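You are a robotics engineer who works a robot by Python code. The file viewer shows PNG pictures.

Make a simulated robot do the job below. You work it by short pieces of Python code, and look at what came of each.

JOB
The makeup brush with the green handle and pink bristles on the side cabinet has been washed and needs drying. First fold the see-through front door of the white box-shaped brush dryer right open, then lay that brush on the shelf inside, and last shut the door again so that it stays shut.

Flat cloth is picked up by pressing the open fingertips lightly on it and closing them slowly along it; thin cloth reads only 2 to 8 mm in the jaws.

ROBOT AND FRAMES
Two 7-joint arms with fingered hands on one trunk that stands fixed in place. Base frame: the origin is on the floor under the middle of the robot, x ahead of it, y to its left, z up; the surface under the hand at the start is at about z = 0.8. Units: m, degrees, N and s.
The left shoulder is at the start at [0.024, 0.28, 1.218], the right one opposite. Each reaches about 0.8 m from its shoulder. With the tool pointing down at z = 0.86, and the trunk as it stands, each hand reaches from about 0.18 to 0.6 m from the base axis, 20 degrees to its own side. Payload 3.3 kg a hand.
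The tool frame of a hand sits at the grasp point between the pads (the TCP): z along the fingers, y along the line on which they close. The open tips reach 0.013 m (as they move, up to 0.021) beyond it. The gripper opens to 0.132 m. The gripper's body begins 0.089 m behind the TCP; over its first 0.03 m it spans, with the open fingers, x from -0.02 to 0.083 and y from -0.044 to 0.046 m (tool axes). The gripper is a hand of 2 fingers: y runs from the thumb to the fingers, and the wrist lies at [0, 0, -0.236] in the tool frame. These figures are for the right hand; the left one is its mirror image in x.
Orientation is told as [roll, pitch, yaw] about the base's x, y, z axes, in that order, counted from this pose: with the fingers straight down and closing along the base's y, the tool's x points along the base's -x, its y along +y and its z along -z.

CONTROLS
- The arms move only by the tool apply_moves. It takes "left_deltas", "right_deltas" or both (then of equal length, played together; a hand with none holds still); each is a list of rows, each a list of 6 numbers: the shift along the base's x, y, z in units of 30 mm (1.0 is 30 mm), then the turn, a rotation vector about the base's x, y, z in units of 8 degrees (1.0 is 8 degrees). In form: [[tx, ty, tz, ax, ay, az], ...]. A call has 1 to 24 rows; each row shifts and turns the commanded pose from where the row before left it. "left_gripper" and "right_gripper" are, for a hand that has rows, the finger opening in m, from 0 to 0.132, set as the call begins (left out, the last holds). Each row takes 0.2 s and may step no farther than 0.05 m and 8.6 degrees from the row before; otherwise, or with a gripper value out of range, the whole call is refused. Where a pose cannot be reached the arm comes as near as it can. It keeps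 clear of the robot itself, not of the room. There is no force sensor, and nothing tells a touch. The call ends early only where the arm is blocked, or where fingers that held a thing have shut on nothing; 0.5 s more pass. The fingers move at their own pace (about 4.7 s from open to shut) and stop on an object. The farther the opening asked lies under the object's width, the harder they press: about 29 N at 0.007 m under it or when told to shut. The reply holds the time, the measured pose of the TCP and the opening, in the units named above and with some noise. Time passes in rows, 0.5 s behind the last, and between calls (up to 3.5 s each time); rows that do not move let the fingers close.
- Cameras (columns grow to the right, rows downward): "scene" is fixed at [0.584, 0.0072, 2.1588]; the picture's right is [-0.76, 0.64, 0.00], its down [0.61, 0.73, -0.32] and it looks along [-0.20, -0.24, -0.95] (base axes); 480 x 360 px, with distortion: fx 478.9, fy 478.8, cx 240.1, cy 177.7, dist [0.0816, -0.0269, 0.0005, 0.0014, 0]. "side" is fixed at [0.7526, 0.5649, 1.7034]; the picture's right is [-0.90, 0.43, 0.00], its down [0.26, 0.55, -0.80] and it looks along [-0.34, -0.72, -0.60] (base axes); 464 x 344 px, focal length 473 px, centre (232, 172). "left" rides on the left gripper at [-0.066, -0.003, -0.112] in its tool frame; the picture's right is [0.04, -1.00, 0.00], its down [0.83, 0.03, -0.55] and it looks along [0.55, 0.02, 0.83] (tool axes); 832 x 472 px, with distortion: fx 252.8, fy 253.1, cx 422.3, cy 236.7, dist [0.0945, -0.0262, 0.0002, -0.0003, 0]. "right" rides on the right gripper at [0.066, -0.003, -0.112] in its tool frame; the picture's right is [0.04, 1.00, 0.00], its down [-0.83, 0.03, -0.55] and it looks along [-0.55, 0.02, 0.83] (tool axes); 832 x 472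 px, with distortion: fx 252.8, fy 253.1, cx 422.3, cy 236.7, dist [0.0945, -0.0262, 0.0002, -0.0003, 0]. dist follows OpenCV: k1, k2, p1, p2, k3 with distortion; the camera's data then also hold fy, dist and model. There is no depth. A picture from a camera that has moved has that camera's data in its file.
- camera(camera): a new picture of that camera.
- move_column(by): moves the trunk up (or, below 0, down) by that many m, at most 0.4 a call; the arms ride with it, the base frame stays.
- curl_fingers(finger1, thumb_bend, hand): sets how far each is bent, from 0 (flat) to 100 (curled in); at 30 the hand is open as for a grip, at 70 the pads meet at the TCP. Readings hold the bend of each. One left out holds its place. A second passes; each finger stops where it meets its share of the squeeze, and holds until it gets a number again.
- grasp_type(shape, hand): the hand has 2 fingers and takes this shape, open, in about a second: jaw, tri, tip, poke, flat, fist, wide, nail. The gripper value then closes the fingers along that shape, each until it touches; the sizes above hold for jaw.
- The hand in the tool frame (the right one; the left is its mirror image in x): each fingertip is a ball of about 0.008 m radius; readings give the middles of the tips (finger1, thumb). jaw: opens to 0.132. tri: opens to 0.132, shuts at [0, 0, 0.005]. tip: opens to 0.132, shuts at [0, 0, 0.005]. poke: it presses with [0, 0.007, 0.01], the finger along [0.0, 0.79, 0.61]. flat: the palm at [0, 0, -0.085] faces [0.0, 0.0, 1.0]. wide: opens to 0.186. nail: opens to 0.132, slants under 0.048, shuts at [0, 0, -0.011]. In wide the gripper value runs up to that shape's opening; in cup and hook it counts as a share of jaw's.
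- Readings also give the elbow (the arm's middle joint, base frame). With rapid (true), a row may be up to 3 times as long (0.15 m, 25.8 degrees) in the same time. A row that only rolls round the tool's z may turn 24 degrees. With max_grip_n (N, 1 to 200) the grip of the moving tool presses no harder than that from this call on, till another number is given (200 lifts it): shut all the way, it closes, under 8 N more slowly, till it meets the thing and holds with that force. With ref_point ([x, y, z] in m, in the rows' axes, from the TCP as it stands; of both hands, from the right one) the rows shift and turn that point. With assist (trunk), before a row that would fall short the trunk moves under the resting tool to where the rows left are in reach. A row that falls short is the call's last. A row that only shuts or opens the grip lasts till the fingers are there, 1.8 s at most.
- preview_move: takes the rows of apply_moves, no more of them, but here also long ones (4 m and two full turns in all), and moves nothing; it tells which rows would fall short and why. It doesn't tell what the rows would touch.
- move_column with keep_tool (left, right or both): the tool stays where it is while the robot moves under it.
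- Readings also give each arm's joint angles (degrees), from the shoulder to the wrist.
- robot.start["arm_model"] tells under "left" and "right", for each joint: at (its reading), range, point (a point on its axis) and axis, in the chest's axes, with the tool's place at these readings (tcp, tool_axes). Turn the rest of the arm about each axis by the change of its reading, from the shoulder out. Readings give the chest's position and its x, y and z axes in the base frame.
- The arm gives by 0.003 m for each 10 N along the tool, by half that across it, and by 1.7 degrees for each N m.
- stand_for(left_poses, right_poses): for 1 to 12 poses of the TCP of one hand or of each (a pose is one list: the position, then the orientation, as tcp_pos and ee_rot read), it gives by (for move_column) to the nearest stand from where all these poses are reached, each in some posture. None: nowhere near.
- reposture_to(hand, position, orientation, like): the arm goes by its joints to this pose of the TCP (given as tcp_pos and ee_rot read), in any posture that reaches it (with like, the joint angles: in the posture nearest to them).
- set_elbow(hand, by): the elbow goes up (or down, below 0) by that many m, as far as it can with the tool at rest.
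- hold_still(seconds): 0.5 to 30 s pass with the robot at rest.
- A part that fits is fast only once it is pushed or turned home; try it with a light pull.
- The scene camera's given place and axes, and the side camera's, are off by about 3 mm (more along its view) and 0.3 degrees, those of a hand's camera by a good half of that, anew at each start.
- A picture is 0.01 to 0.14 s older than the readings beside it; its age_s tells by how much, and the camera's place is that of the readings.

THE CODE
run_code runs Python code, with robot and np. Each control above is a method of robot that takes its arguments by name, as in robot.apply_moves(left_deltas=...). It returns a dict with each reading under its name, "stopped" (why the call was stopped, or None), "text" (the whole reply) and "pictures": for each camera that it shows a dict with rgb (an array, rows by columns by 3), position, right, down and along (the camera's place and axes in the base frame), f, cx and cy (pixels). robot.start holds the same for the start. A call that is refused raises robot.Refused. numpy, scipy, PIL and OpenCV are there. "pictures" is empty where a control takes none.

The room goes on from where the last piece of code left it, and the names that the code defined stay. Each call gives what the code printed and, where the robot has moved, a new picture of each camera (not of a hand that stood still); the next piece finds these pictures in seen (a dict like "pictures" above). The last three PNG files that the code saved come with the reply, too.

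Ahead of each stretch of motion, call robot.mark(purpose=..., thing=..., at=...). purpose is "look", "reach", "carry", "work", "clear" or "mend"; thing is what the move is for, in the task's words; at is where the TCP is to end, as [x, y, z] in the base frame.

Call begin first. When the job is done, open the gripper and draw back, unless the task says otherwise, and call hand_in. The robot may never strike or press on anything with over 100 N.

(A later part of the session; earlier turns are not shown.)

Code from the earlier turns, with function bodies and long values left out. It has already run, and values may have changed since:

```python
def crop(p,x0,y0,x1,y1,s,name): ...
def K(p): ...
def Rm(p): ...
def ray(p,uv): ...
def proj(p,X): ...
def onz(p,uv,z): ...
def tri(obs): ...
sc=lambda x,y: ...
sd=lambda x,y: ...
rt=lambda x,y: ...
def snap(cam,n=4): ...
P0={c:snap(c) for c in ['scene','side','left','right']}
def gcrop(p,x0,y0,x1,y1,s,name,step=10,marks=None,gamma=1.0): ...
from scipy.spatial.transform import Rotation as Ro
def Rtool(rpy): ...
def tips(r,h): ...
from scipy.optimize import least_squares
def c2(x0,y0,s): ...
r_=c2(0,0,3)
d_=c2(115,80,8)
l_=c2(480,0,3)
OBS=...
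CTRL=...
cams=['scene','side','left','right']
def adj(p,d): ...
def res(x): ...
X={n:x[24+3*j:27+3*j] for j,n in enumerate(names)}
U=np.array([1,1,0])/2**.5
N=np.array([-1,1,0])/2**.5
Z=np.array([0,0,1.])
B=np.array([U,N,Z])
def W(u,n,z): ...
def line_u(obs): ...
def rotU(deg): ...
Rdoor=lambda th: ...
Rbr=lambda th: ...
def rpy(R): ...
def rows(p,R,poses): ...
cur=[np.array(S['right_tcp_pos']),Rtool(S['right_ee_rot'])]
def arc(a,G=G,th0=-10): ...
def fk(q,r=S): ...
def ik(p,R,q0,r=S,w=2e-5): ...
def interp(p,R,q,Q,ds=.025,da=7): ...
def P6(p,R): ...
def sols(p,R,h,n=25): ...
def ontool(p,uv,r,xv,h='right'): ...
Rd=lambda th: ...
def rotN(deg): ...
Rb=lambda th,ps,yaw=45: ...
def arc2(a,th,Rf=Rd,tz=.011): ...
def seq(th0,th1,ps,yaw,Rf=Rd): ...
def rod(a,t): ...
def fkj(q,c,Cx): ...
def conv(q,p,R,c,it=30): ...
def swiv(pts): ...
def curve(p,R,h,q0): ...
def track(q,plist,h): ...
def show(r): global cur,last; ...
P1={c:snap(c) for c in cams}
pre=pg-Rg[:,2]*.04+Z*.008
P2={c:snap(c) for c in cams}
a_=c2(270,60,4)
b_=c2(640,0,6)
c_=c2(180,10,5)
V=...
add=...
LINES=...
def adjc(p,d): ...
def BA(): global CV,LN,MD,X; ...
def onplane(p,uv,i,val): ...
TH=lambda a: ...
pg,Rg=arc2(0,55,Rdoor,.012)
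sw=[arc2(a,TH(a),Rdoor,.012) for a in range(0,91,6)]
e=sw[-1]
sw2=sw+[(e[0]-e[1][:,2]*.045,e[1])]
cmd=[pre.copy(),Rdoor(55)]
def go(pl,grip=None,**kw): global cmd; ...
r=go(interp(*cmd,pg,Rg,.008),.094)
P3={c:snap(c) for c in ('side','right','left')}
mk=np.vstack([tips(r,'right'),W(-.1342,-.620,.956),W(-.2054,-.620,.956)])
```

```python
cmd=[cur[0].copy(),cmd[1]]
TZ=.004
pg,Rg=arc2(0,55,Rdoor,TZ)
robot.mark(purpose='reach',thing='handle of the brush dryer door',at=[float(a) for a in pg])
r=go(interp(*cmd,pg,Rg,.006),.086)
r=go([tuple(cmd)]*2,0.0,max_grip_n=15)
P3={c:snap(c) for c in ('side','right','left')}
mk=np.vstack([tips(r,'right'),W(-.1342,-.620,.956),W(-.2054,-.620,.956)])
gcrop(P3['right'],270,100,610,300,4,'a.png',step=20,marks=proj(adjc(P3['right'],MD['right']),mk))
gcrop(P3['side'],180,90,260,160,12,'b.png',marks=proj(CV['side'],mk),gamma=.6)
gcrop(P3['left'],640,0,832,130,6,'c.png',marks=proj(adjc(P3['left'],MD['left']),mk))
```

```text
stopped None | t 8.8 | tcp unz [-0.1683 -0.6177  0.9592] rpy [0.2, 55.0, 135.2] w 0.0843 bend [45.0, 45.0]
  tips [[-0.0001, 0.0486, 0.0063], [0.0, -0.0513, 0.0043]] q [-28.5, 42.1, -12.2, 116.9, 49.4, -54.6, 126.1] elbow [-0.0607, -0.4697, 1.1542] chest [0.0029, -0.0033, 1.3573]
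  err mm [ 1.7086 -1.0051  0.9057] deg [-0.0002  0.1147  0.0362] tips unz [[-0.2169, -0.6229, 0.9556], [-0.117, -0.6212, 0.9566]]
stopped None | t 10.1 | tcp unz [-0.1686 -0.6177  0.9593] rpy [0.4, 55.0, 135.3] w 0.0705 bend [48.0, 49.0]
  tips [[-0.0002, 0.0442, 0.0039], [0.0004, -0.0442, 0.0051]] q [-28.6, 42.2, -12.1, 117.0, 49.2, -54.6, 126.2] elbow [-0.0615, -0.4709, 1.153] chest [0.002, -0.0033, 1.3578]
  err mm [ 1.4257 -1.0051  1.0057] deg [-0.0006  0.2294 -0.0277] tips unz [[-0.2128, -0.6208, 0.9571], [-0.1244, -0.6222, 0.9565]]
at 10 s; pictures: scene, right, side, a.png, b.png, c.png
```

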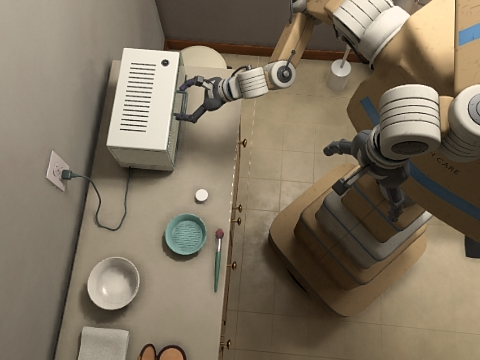

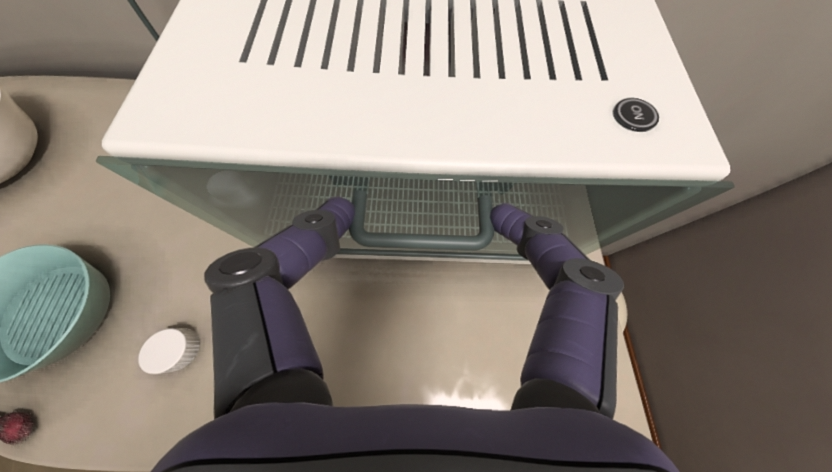

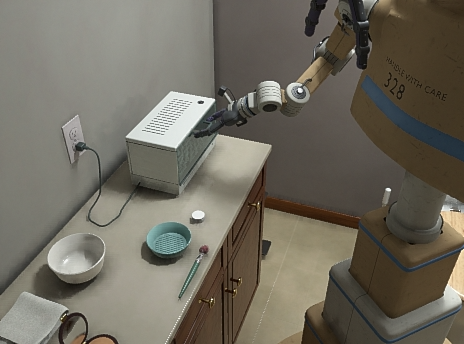

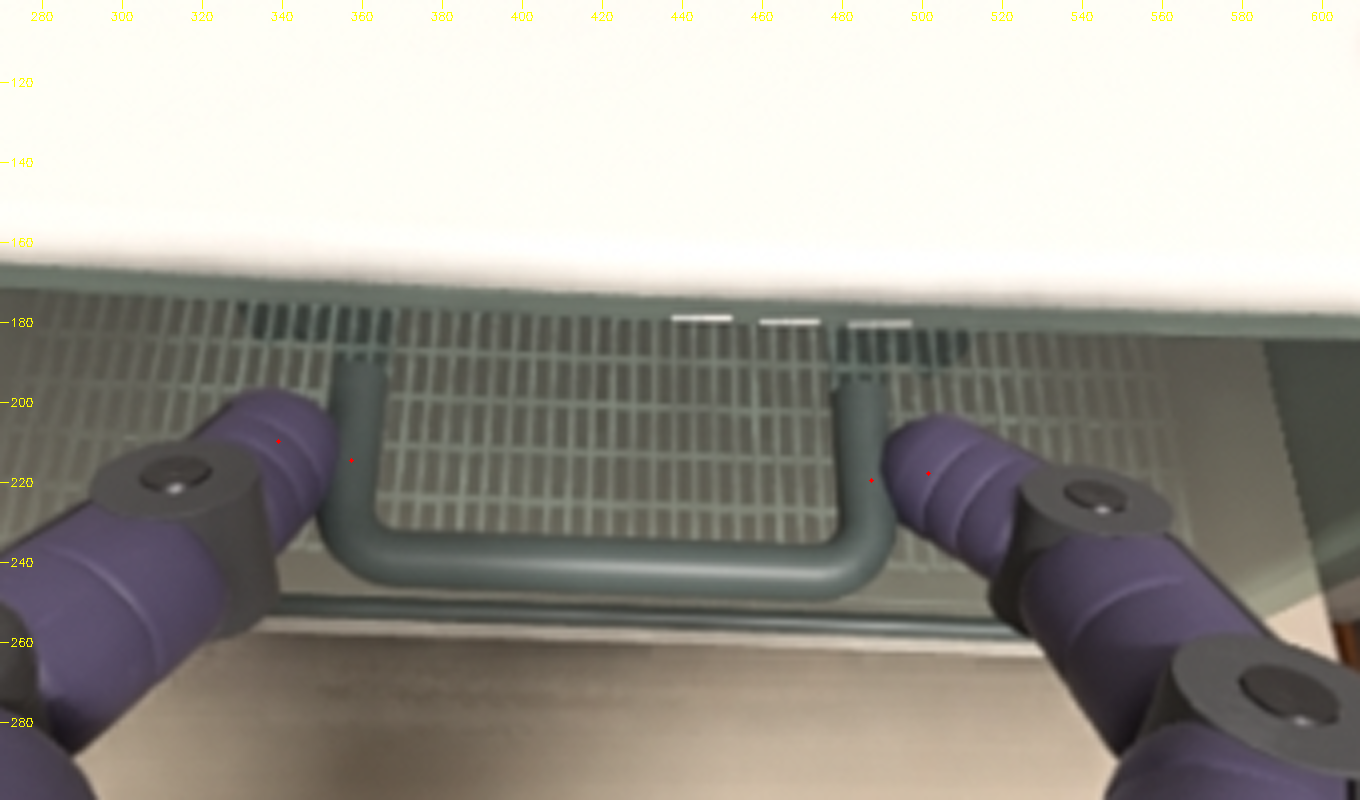

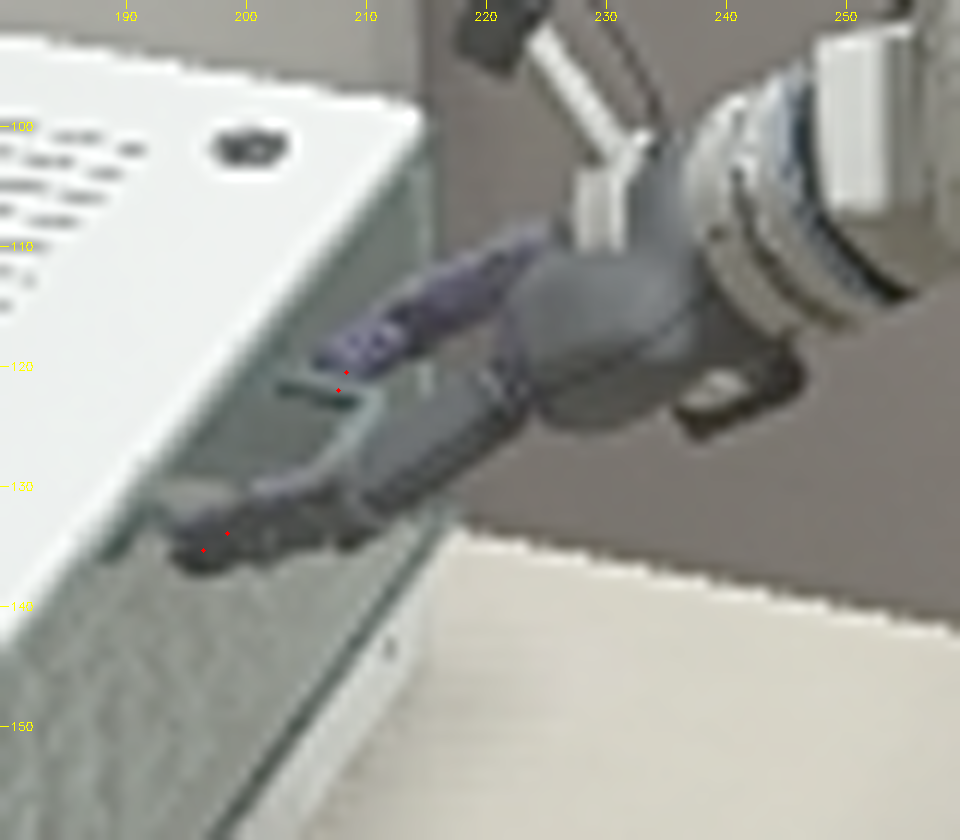

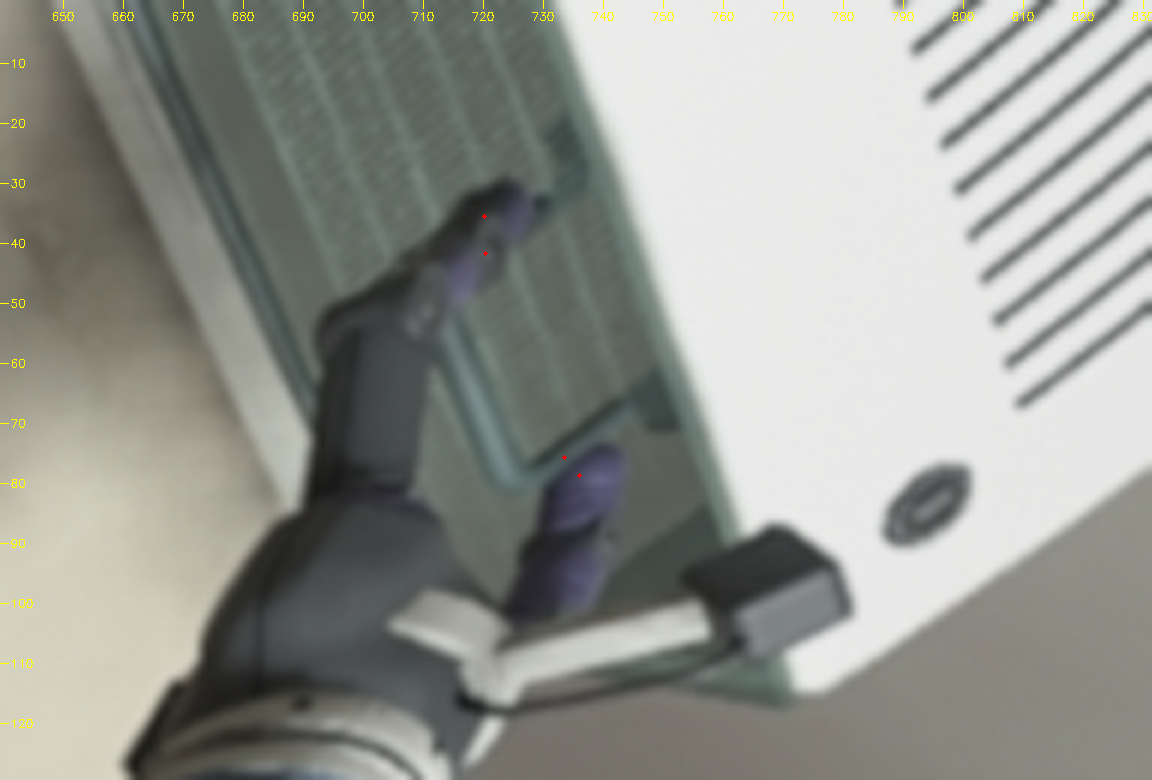

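```python
robot.mark(purpose='work',thing='see-through front door of the brush dryer',at=[float(a) for a in arc2(90,80,Rdoor,TZ)[0]])
r=go([arc2(a,TH(a),Rdoor,TZ) for a in (1.5,4,7,11,15,20,25,30,35,40,45)])
def doorpts(a,H=None):
    H=globals()['H'] if H is None else H
    pts=[W(-.0205,-.637,.9725),W(-.3195,-.637,.9725),W(-.17,-.637,.9725),W(-.1342,-.6365,.956),W(-.2054,-.6365,.956),W(-.17,-.607,.956),W(-.137,-.609,.956),W(-.203,-.609,.956)]
    return np.array([H+rotU(a)@(p-H) for p in pts]+[X['button'],X['slot1f'],X['slot15f'],X['hingeF'],X['hingeN'],X['led']])
def look(a,rc=(60,0,780,320),s=2):
    Pq={c:snap(c) for c in ('side','right','left')}
    mk=np.vstack([tips(last,'right'),doorpts(a)])
    gcrop(Pq['right'],*rc,s,'a.png',step=40,marks=proj(adjc(Pq['right'],MD['right']),mk))
    gcrop(Pq['side'],160,90,290,200,8,'b.png',marks=proj(CV['side'],mk),gamma=.7)
    gcrop(Pq['left'],600,0,832,170,5,'c.png',marks=proj(adjc(Pq['left'],MD['left']),mk))
    return Pq
P4=look(45)
```

```text
stopped None | t 12.7 | tcp unz [-0.1694 -0.5421  0.9169] rpy [0.0, 67.5, 135.0] w 0.0704 bend [48.0, 49.0]
  tips [[-0.0002, 0.0442, 0.0039], [0.0003, -0.0424, 0.0053]] q [-30.7, 25.5, -25.6, 105.3, 68.6, -22.1, 116.2] elbow [-0.0948, -0.3945, 1.1138] chest [0.001, -0.0025, 1.3574]
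  err mm [0.6479 1.2167 3.2548] deg [-0.  0. -0.] tips unz [[-0.2136, -0.5457, 0.9152], [-0.127, -0.5472, 0.9151]]
at 13 s; pictures: scene, right, side, a.png, b.png, c.png
```

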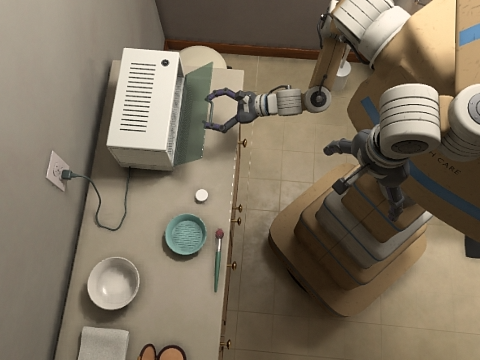

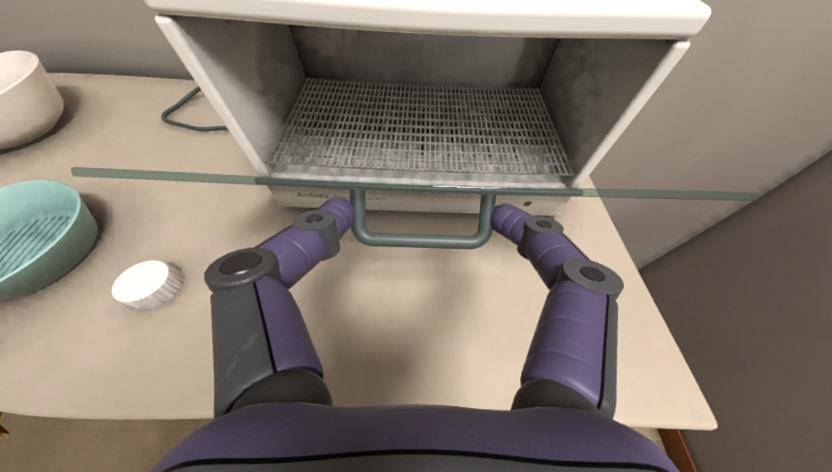

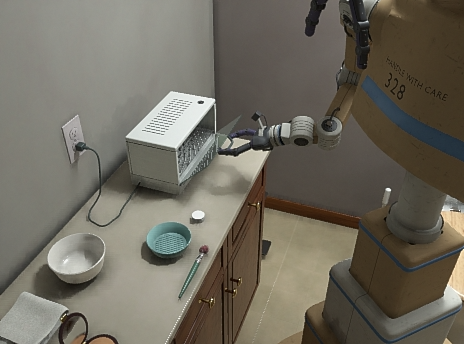

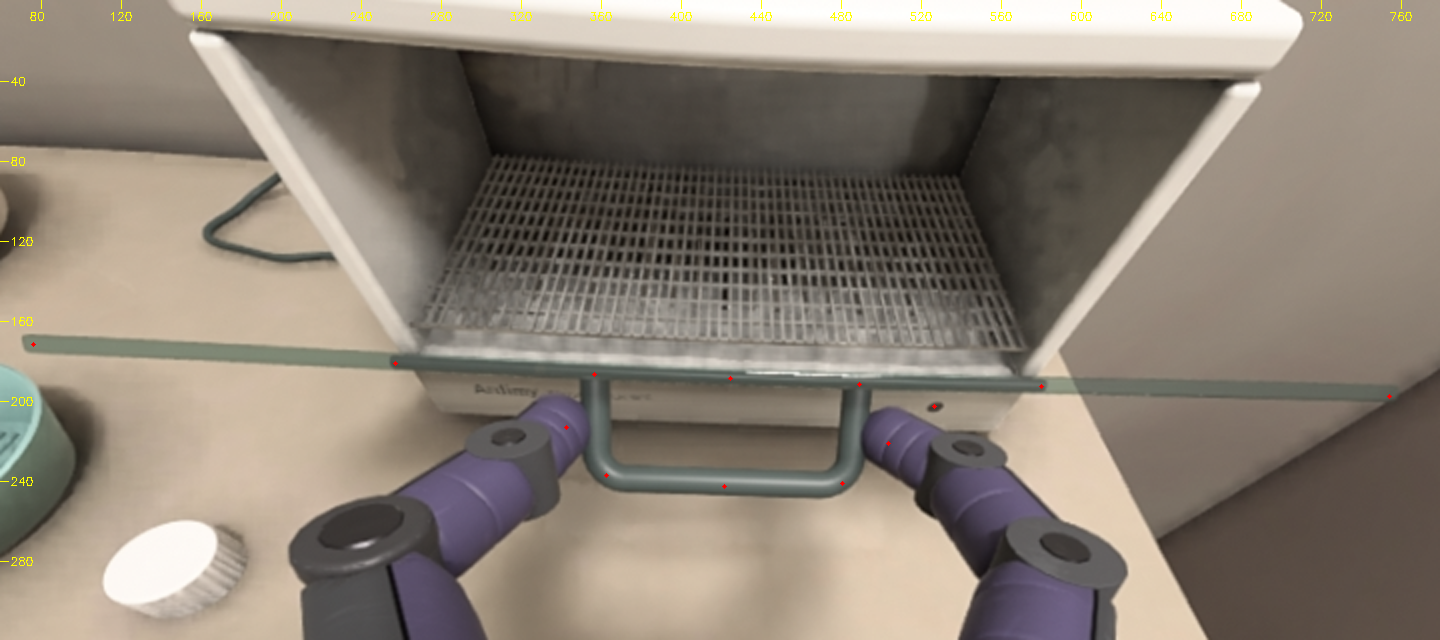

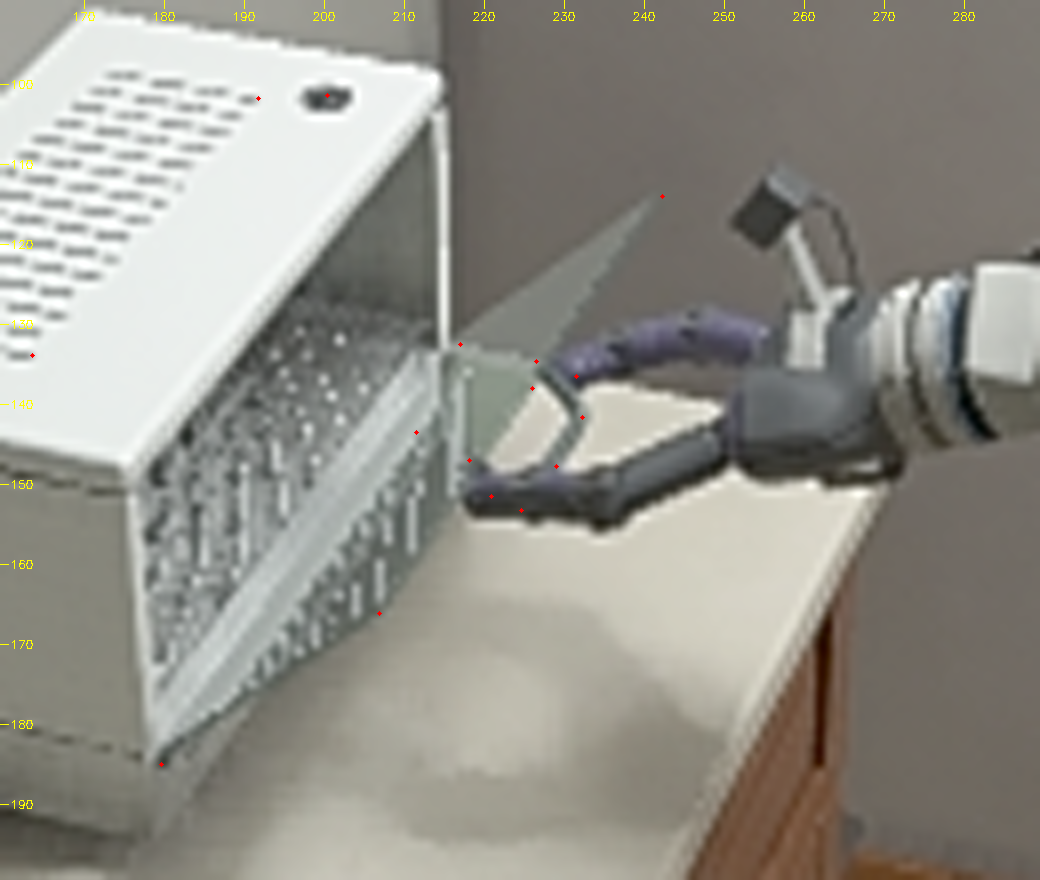

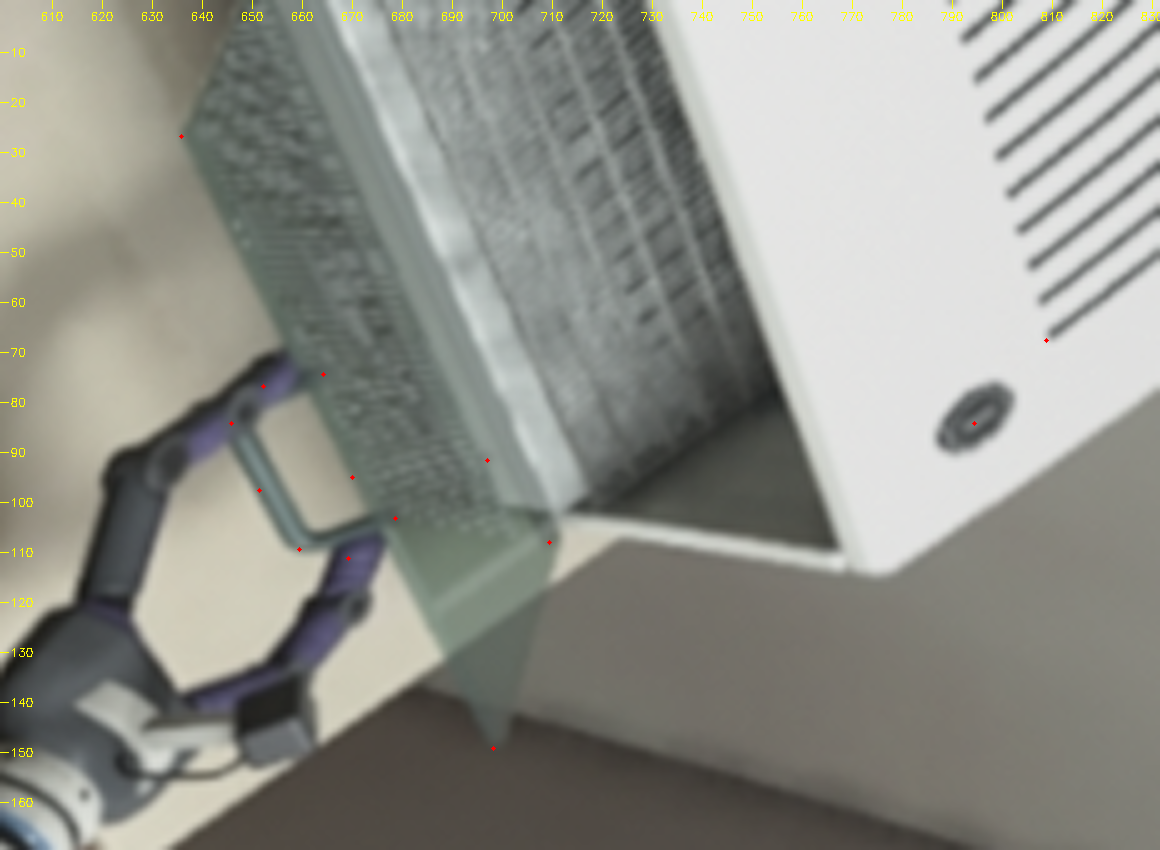

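```python
r=go([(arc2(a,TH(a),Rdoor,TZ)[0]-Z*.0015*(a-45)/45,Rdoor(TH(a))) for a in (49,54,59,64,69,74,79,83,86,88.5,90)])
P5=look(90,(0,0,832,360),2)
```

```text
stopped None | t 15.2 | tcp unz [-0.1695 -0.5194  0.833 ] rpy [0.4, 80.2, 135.6] w 0.0702 bend [48.0, 49.0]
  tips [[-0.0002, 0.0442, 0.0039], [0.0003, -0.0424, 0.0053]] q [-17.5, 6.6, -20.8, 54.6, 68.1, 12.8, 139.5] elbow [-0.0421, -0.3027, 1.078] chest [0.0011, -0.001, 1.3567]
  err mm [0.5065 3.1908 4.3054] deg [-0.2004  0.0677  0.206 ] tips unz [[-0.2137, -0.5233, 0.8322], [-0.1271, -0.5245, 0.8323]]
at 15 s; pictures: scene, right, side, a.png, b.png, c.png
```

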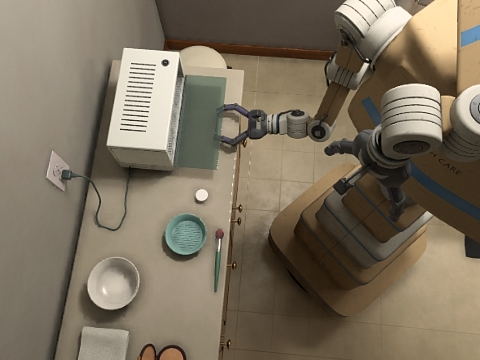

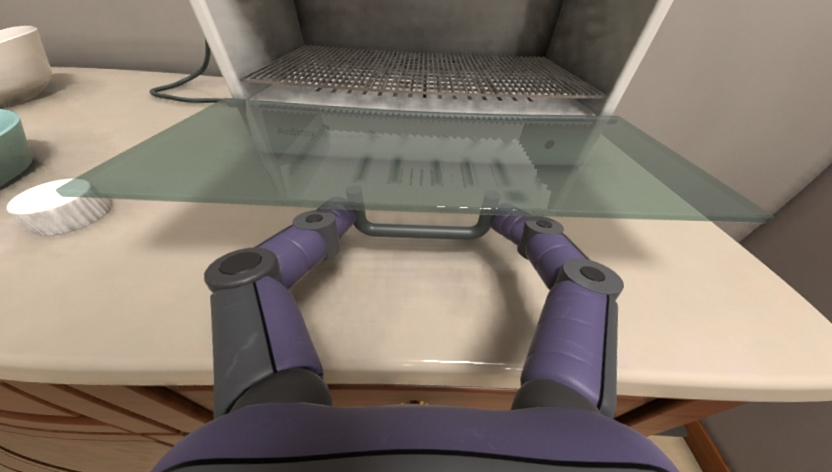

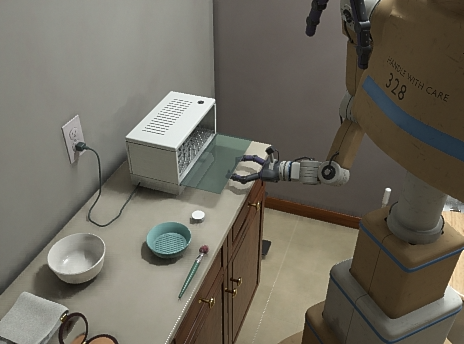

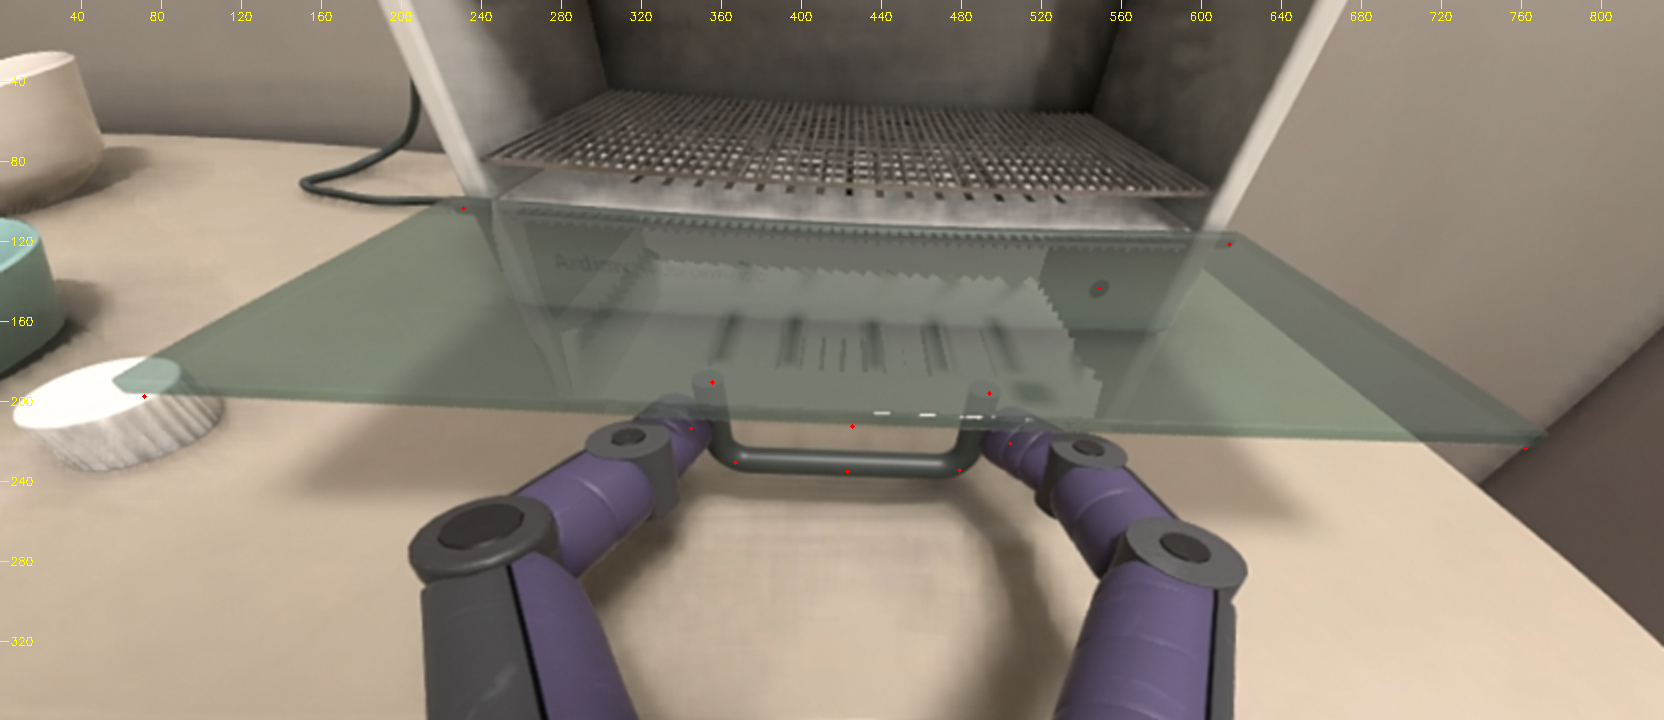

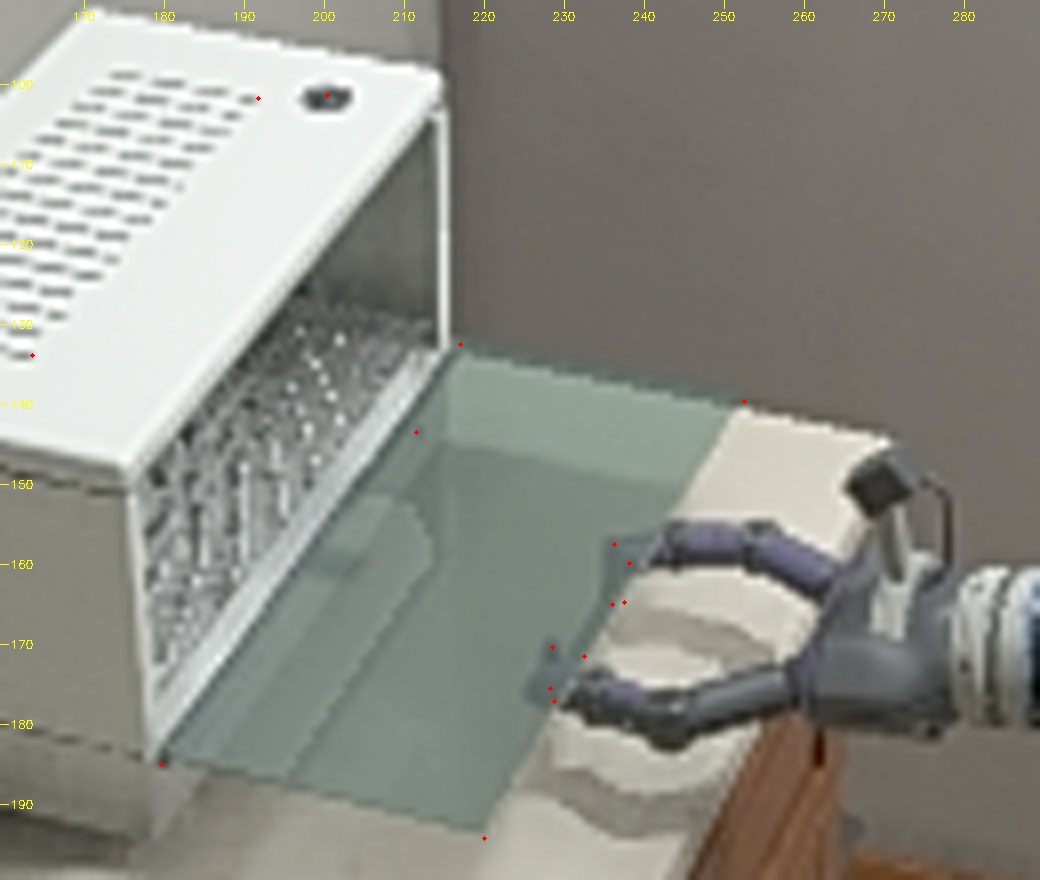

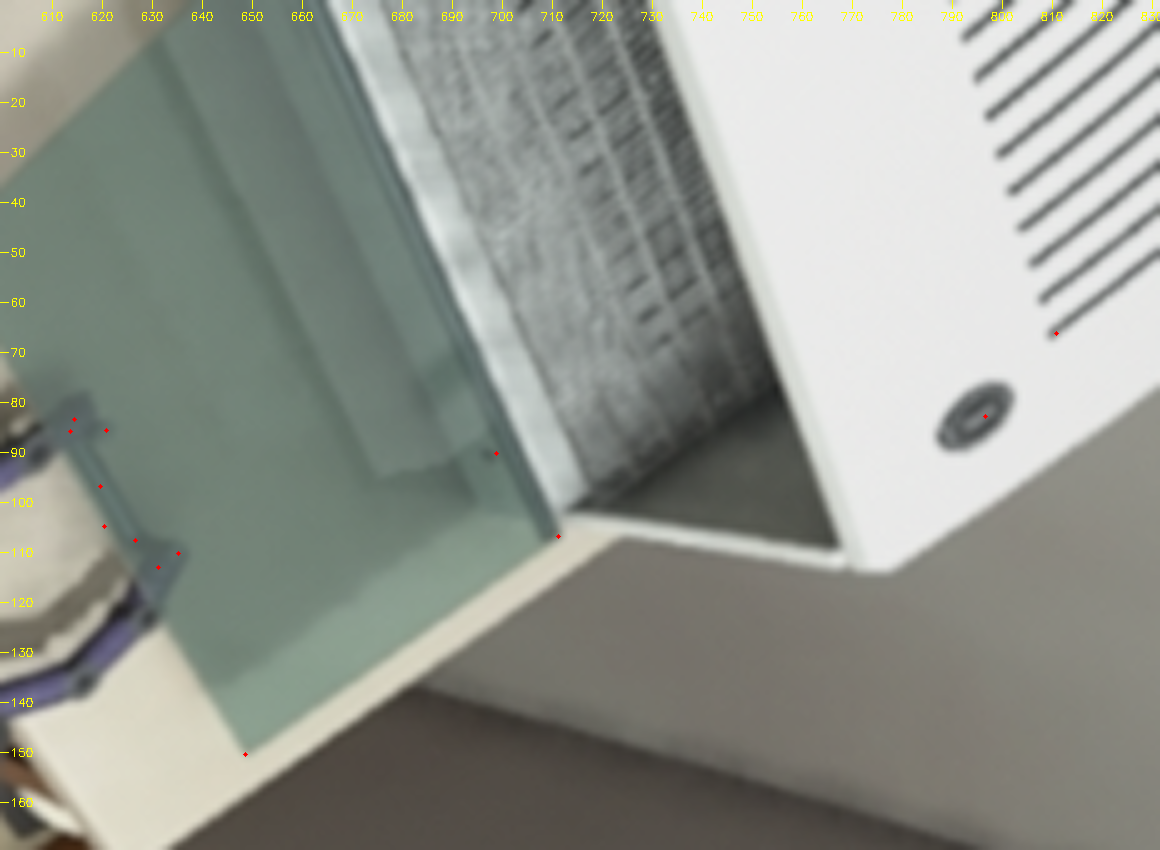

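```python
S5=last
c4=adjc(P4['right'],MD['right']);c5=adjc(P5['right'],MD['right']);e_=c2(60,0,2);f_=c2(0,0,2)
print('shelf front',line_u([(c4,e_(420,325)),(c4,e_(1020,350)),(c4,e_(720,340)),(c5,f_(485,158)),(c5,f_(1208,192)),(c5,f_(850,179))]+[(CV[c],uv) for c,uv in LINES['shelf']]))
for nme,o in {'shelf FL':[(c4,e_(414,325)),(c5,f_(482,158))],'shelf FR':[(c4,e_(1026,350)),(c5,f_(1211,192))],'shelf BL':[(c4,e_(494,157)),(c5,f_(611,90))],'shelf BR':[(c4,e_(960,176)),(c5,f_(1092,113))]}.items():
    Y,e=tri(o);print(nme,B@Y,e)
print('lintel low',onplane(c4,e_(725,64),1,-.642),'wall top',onplane(c4,e_(1228,88),1,-.641),onplane(c4,e_(222,35),1,-.641))
rim=[('scene',sc(466,818)[1]),('scene',sc(301,818)[1]),('scene',sc(385,735)[1]),('scene',sc(383,899)[1]),('side',sd(186,680)[1]),('side',sd(365,665)[1]),('side',sd(278,607)[1]),('side',sd(275,740)[1]),('r2',(100,220)),('r2',(14,292)),('r2',(50,331))]
def f(x): return [np.linalg.norm(onplane(CV[c],uv,2,x[2])[:2]-x[:2])-x[3] for c,uv in rim]
s=least_squares(f,[.16,-.58,.84,.056]);print('dish',s.x,s.fun)
from scipy.interpolate import CubicSpline, PchipInterpolator
from scipy.spatial.transform import RotationSpline
def smooth(way,ds=.03,da=7.5,n=None):
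    d=[max(np.linalg.norm(b[0]-a[0])/ds,np.degrees(Ro.from_matrix(b[1]@a[1].T).magnitude())/da,1e-3) for a,b in zip(way,way[1:])]
    t=np.r_[0,np.cumsum(d)];cp=PchipInterpolator(t,[B@w[0] for w in way]);cr=RotationSpline(t,Ro.from_matrix([w[1] for w in way]))
    n=n or int(np.ceil(t[-1]*1.08))+2
    v=np.ones(n);v[0]=v[-1]=.4;v[1]=v[-2]=.8
    ts=np.cumsum(v)/v.sum()*t[-1];ts[-1]=t[-1]
    return [(B.T@cp(s),cr(s).as_matrix()) for s in ts]
PS=28
Rp=Rb(0,PS,-135);pk=W(.228,-.4845,.8125)-Rp[:,2]*.005
back=(cur[0]+N*.04,cmd[1])
way=[back,(W(-.15,-.475,.88),rotU(-8)@cmd[1]),(W(.04,-.478,.925),Ro.from_matrix([Rdoor(72),Rp]).mean([.45,.55]).as_matrix()),(pk+W(-.02,0,.05),Rp)]
pl=smooth(way);print(len(pl))
r=robot.preview_move(right_deltas=rows(cur[0],cmd[1],[back]+pl[1::2]+[pl[-1],(pk,Rp),(pk+Z*.05,Rp),(W(.03,-.51,.93),Rb(35,PS,-135)),(W(-.17,-.58,.91),Rb(67,PS,-135)),(W(-.17,-.68,.888),Rb(67,PS,-135))]));print(r['text'])
```

```text
shelf front (array([-0.6453,  0.8618]), array([ 0.001 ,  0.0013,  0.0007,  0.0003, -0.0001, -0.0014, -0.0003,
        0.    ,  0.0004, -0.    ,  0.0001,  0.0002, -0.0003, -0.0007,
       -0.0021,  0.0007]))
shelf FL [-0.0306 -0.6431  0.8619] [array([-1.4,  0.1]), array([1.7, 0.3])]
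shelf FR [-0.3072 -0.6423  0.8626] [array([0.5, 0.1]), array([-0.7,  0. ])]
shelf BL [-0.0312 -0.7864  0.864 ] [array([-0.3,  0. ]), array([0.3, 0.1])]
shelf BR [-0.3092 -0.7895  0.8645] [array([0.1, 0. ]), array([-0.1, -0. ])]
lintel low [-0.1662 -0.642   0.963 ] wall top [-0.3094 -0.641   0.9607] [-0.0295 -0.641   0.961 ]
dish [ 0.1704 -0.5791  0.8323  0.0581] [-0.0005 -0.0006  0.0004 -0.0008 -0.0004 -0.001   0.0018  0.0024 -0.0011
  0.0006 -0.001 ]
19
every row is in reach
right fingertips at the last pose, as now bent (base frame): [[0.38, -0.618, 0.923], [0.356, -0.594, 0.843]]
at 15 s; pictures: scene, side
```

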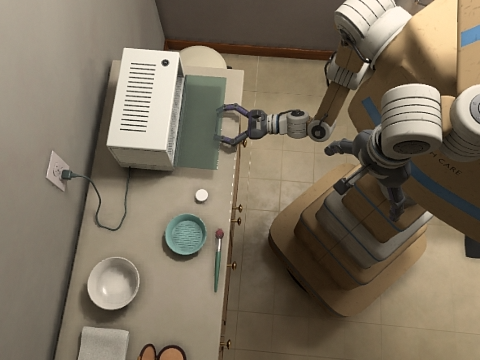

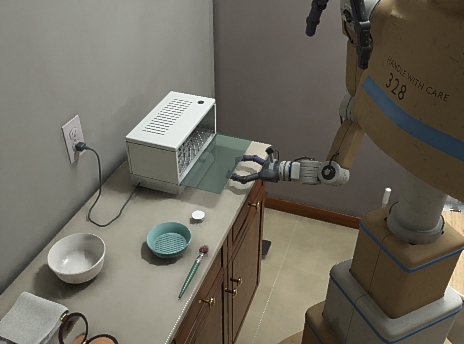

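```python
r=go([(cmd[0]-Z*.003,cmd[1])])
cmd=[cur[0].copy(),cmd[1]]; OPENPOSE=(cur[0].copy(),cmd[1].copy())
robot.mark(purpose='clear',thing='handle of the brush dryer door',at=[float(a) for a in cmd[0]+N*.04])
p=cmd[0].copy()
r=go([(p+N*d,cmd[1]) for d in (0,.001,.004,.012,.023,.034,.04)],.094)
P6=look(90,(0,0,832,360),2)
```

```text
stopped None | t 15.8 | tcp unz [-0.1698 -0.5193  0.8312] rpy [0.5, 80.1, 135.6] w 0.0703 bend [48.0, 49.0]
  tips [[-0.0002, 0.0442, 0.0039], [0.0003, -0.0424, 0.0053]] q [-16.8, 6.0, -20.2, 52.8, 67.8, 13.6, 140.2] elbow [-0.037, -0.3051, 1.0725] chest [0.001, -0.0007, 1.3565]
  err mm [0.153  3.2615 5.5054] deg [-0.1005  0.0859  0.1075] tips unz [[-0.214, -0.5232, 0.8304], [-0.1274, -0.5245, 0.8305]]
stopped None | t 18.6 | tcp unz [-0.1694 -0.4837  0.8267] rpy [0.5, 80.0, 135.5] w 0.0947 bend [41.0, 42.0]
  tips [[-0.0005, 0.0546, 0.0041], [0.0001, -0.0559, 0.005]] q [-19.4, 2.2, -20.2, 52.2, 70.9, 17.4, 140.7] elbow [-0.0501, -0.2797, 1.0741] chest [0.0021, -0.0017, 1.3576]
  err mm [ 0.4243 -4.3618 -4.5   ] deg [-0.0004  0.0868  0.0076] tips unz [[-0.224, -0.4876, 0.8256], [-0.1135, -0.4886, 0.8258]]
at 19 s; pictures: scene, right, side, a.png, b.png, c.png
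```

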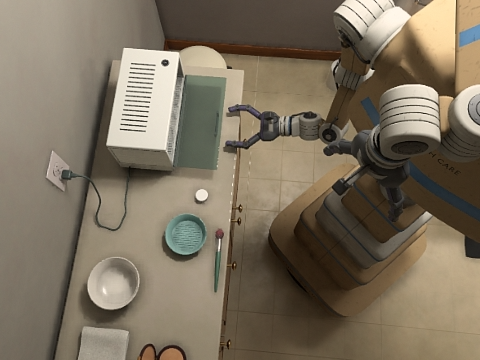

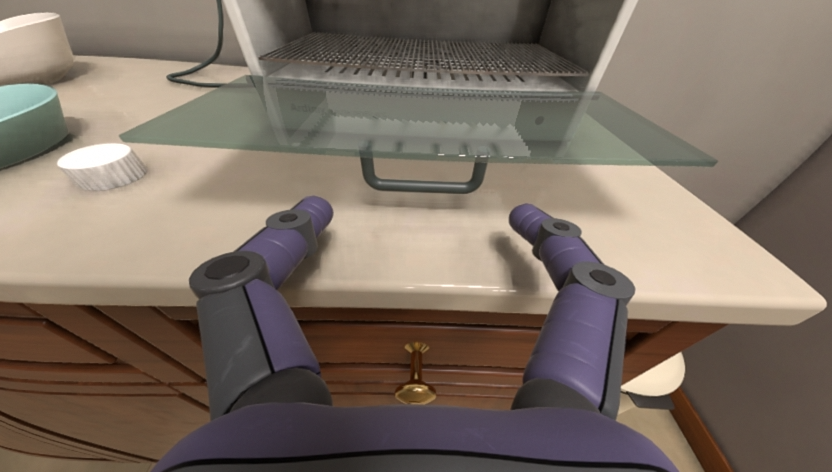

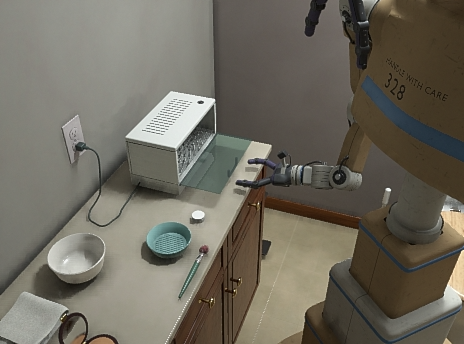

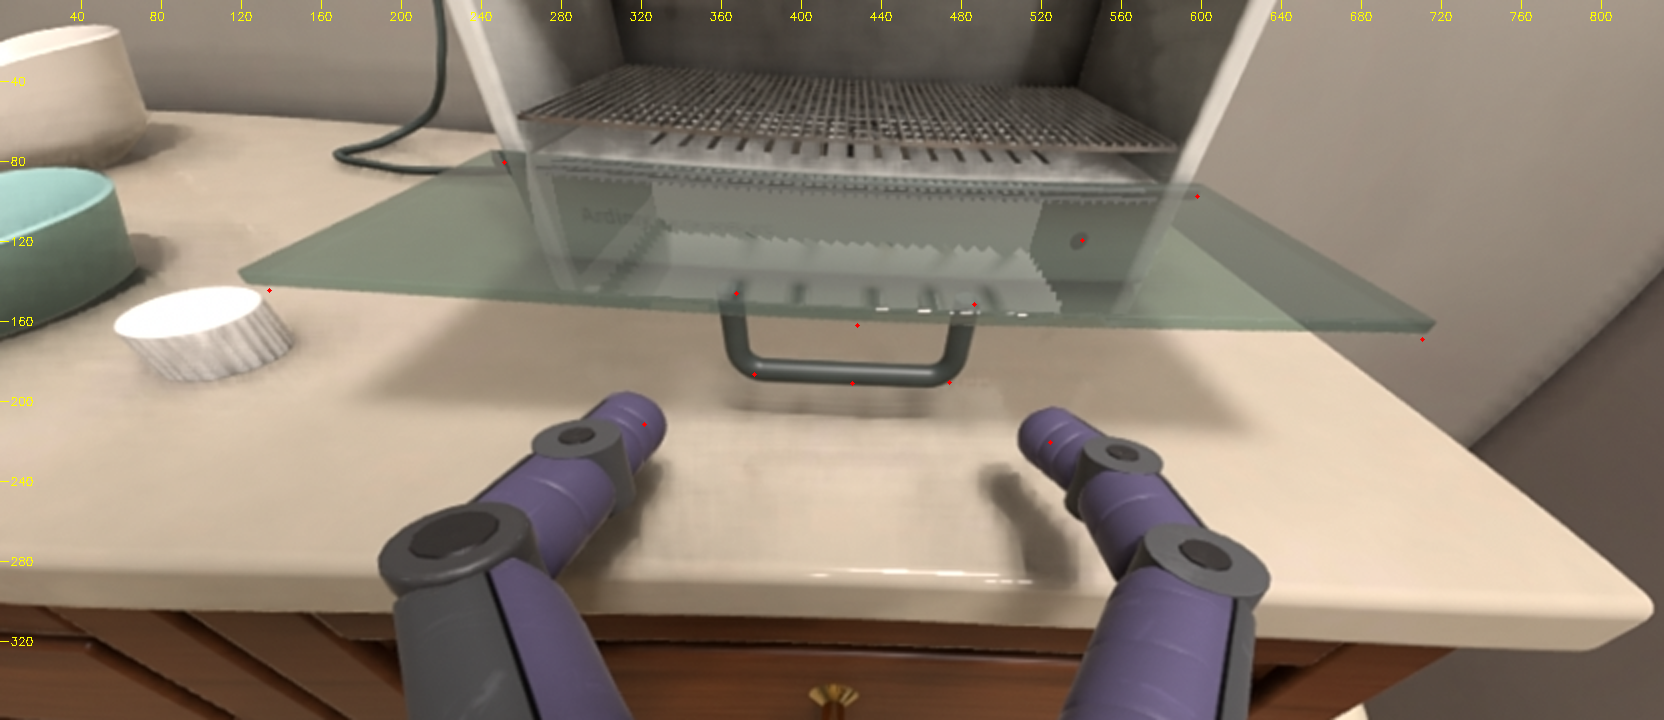

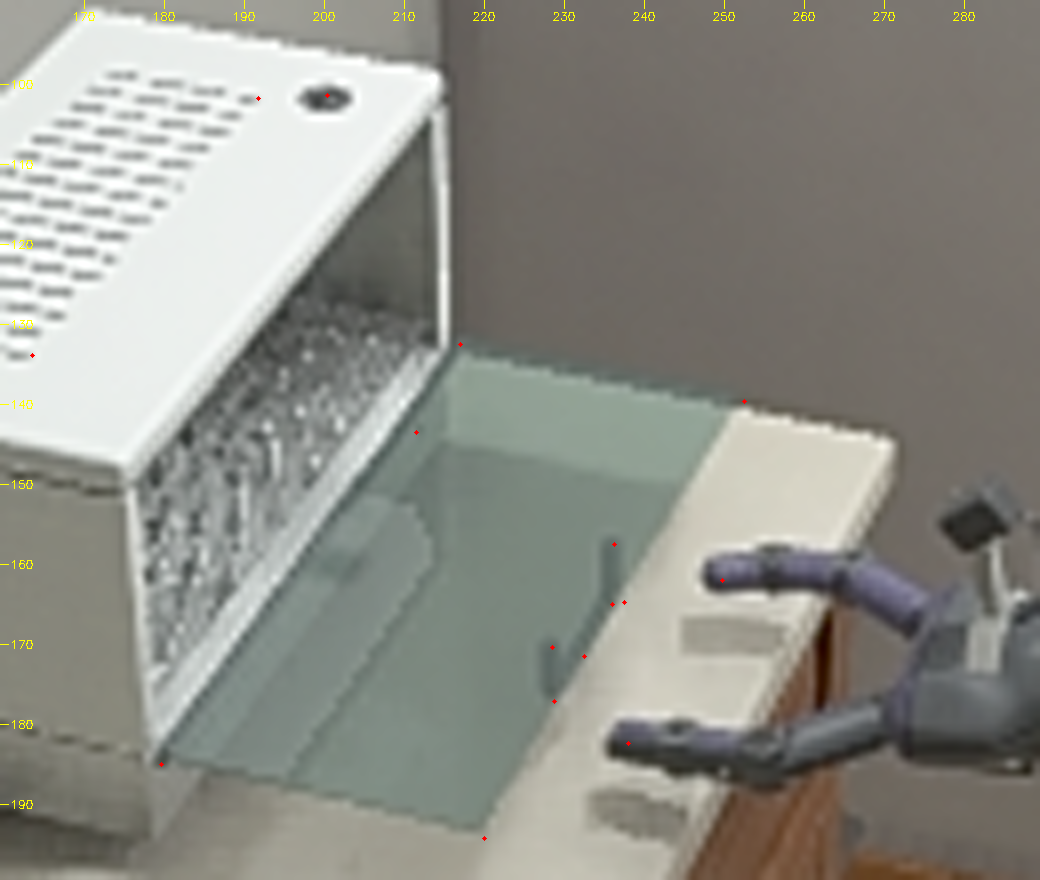

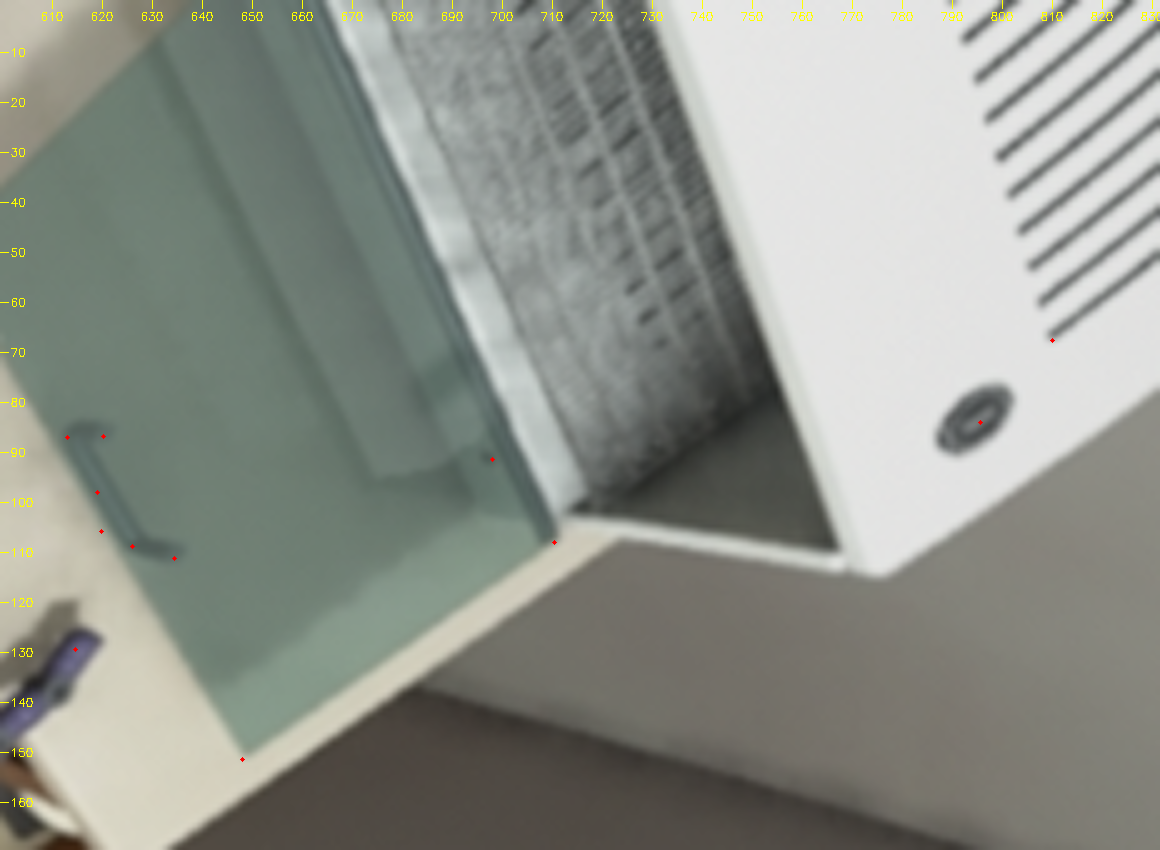

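```python
cmd=[cur[0].copy(),cmd[1]]
def handpts(w):
    ty=w/2+.008;my=np.interp(ty,[.0145,.044,.056,.074],[.036,.052,.056,.053]);dy=np.interp(ty,[.0145,.044,.056,.074],[.0255,.05,.057,.065])
    o=[]
    for s in(1,-1):
        ch=np.array([[0,s*ty,.007,.008],[0,s*dy,-.018,.0105],[0,s*my,-.049,.0125],[0,s*.028,-.12,.016]])
        for a,b in zip(ch,ch[1:]): o+=list(np.linspace(a,b,6))
        o+=[[0,s*.026,z,.021] for z in(-.105,-.13)]
    o+=[[.07,0,-.11,.02],[0,0,-.17,.045],[0,0,-.236,.05],[-.045,0,-.15,.015]]
    return np.array(o)
BOX={'counter':([-.376,-.83,0],[.9,-.46,.803]),'door':([-.321,-.637,.846],[-.019,-.508,.852]),'top':([-.318,-.798,.962],[-.022,-.640,.978]),'shelf':([-.31,-.79,.860],[-.03,-.644,.864]),
'wallF':([-.318,-.798,.8],[-.308,-.640,.978]),'wallN':([-.031,-.798,.8],[-.022,-.640,.978]),'cap':([.03,-.568,.8],[.069,-.53,.818]),'dish':([.112,-.637,.8],[.229,-.521,.834])}
def clear(pl,w):
    best={k:(9,0) for k in BOX}
    for i,(p,R) in enumerate(pl):
        hp=handpts(w if np.isscalar(w) else w[i]);Y=(p+hp[:,:3]@R.T)@B.T
        for k,(a,b) in BOX.items():
            d=(np.linalg.norm(Y-np.clip(Y,a,b),axis=1)-hp[:,3]).min()
            if d<best[k][0]:best[k]=(round(float(d),4),i)
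    return best
prep=pk-Rp[:,2]*.04
way=[tuple(cmd),(W(-.135,-.478,.875),rotU(-6)@cmd[1]),(W(.06,-.48,.905),Ro.from_matrix([Rdoor(72),Rp]).mean([.45,.55]).as_matrix()),(prep,Rp)]
pl=smooth(way,.03,7);print(len(pl),np.abs(np.linalg.norm(np.array(rows(*cmd,pl)).reshape(-1,2,3),axis=2)).max(0))
print(clear(pl,[max(.034,.094-.005*i) for i in range(len(pl))]))
print(robot.preview_move(right_deltas=rows(*cmd,pl+[(pk,Rp)]))['text'])
```

```text
20 [0.7943 0.9506]
{'counter': (0.0247, 0), 'door': (0.0133, 0), 'top': (0.1413, 9), 'shelf': (0.1398, 9), 'wallF': (0.1672, 0), 'wallN': (0.1296, 9), 'cap': (0.079, 13), 'dish': (0.0087, 19)}
every row is in reach
right fingertips at the last pose, as now bent (base frame): [[0.542, -0.22, 0.812], [0.464, -0.142, 0.812]]
at 19 s; pictures: scene, side
```

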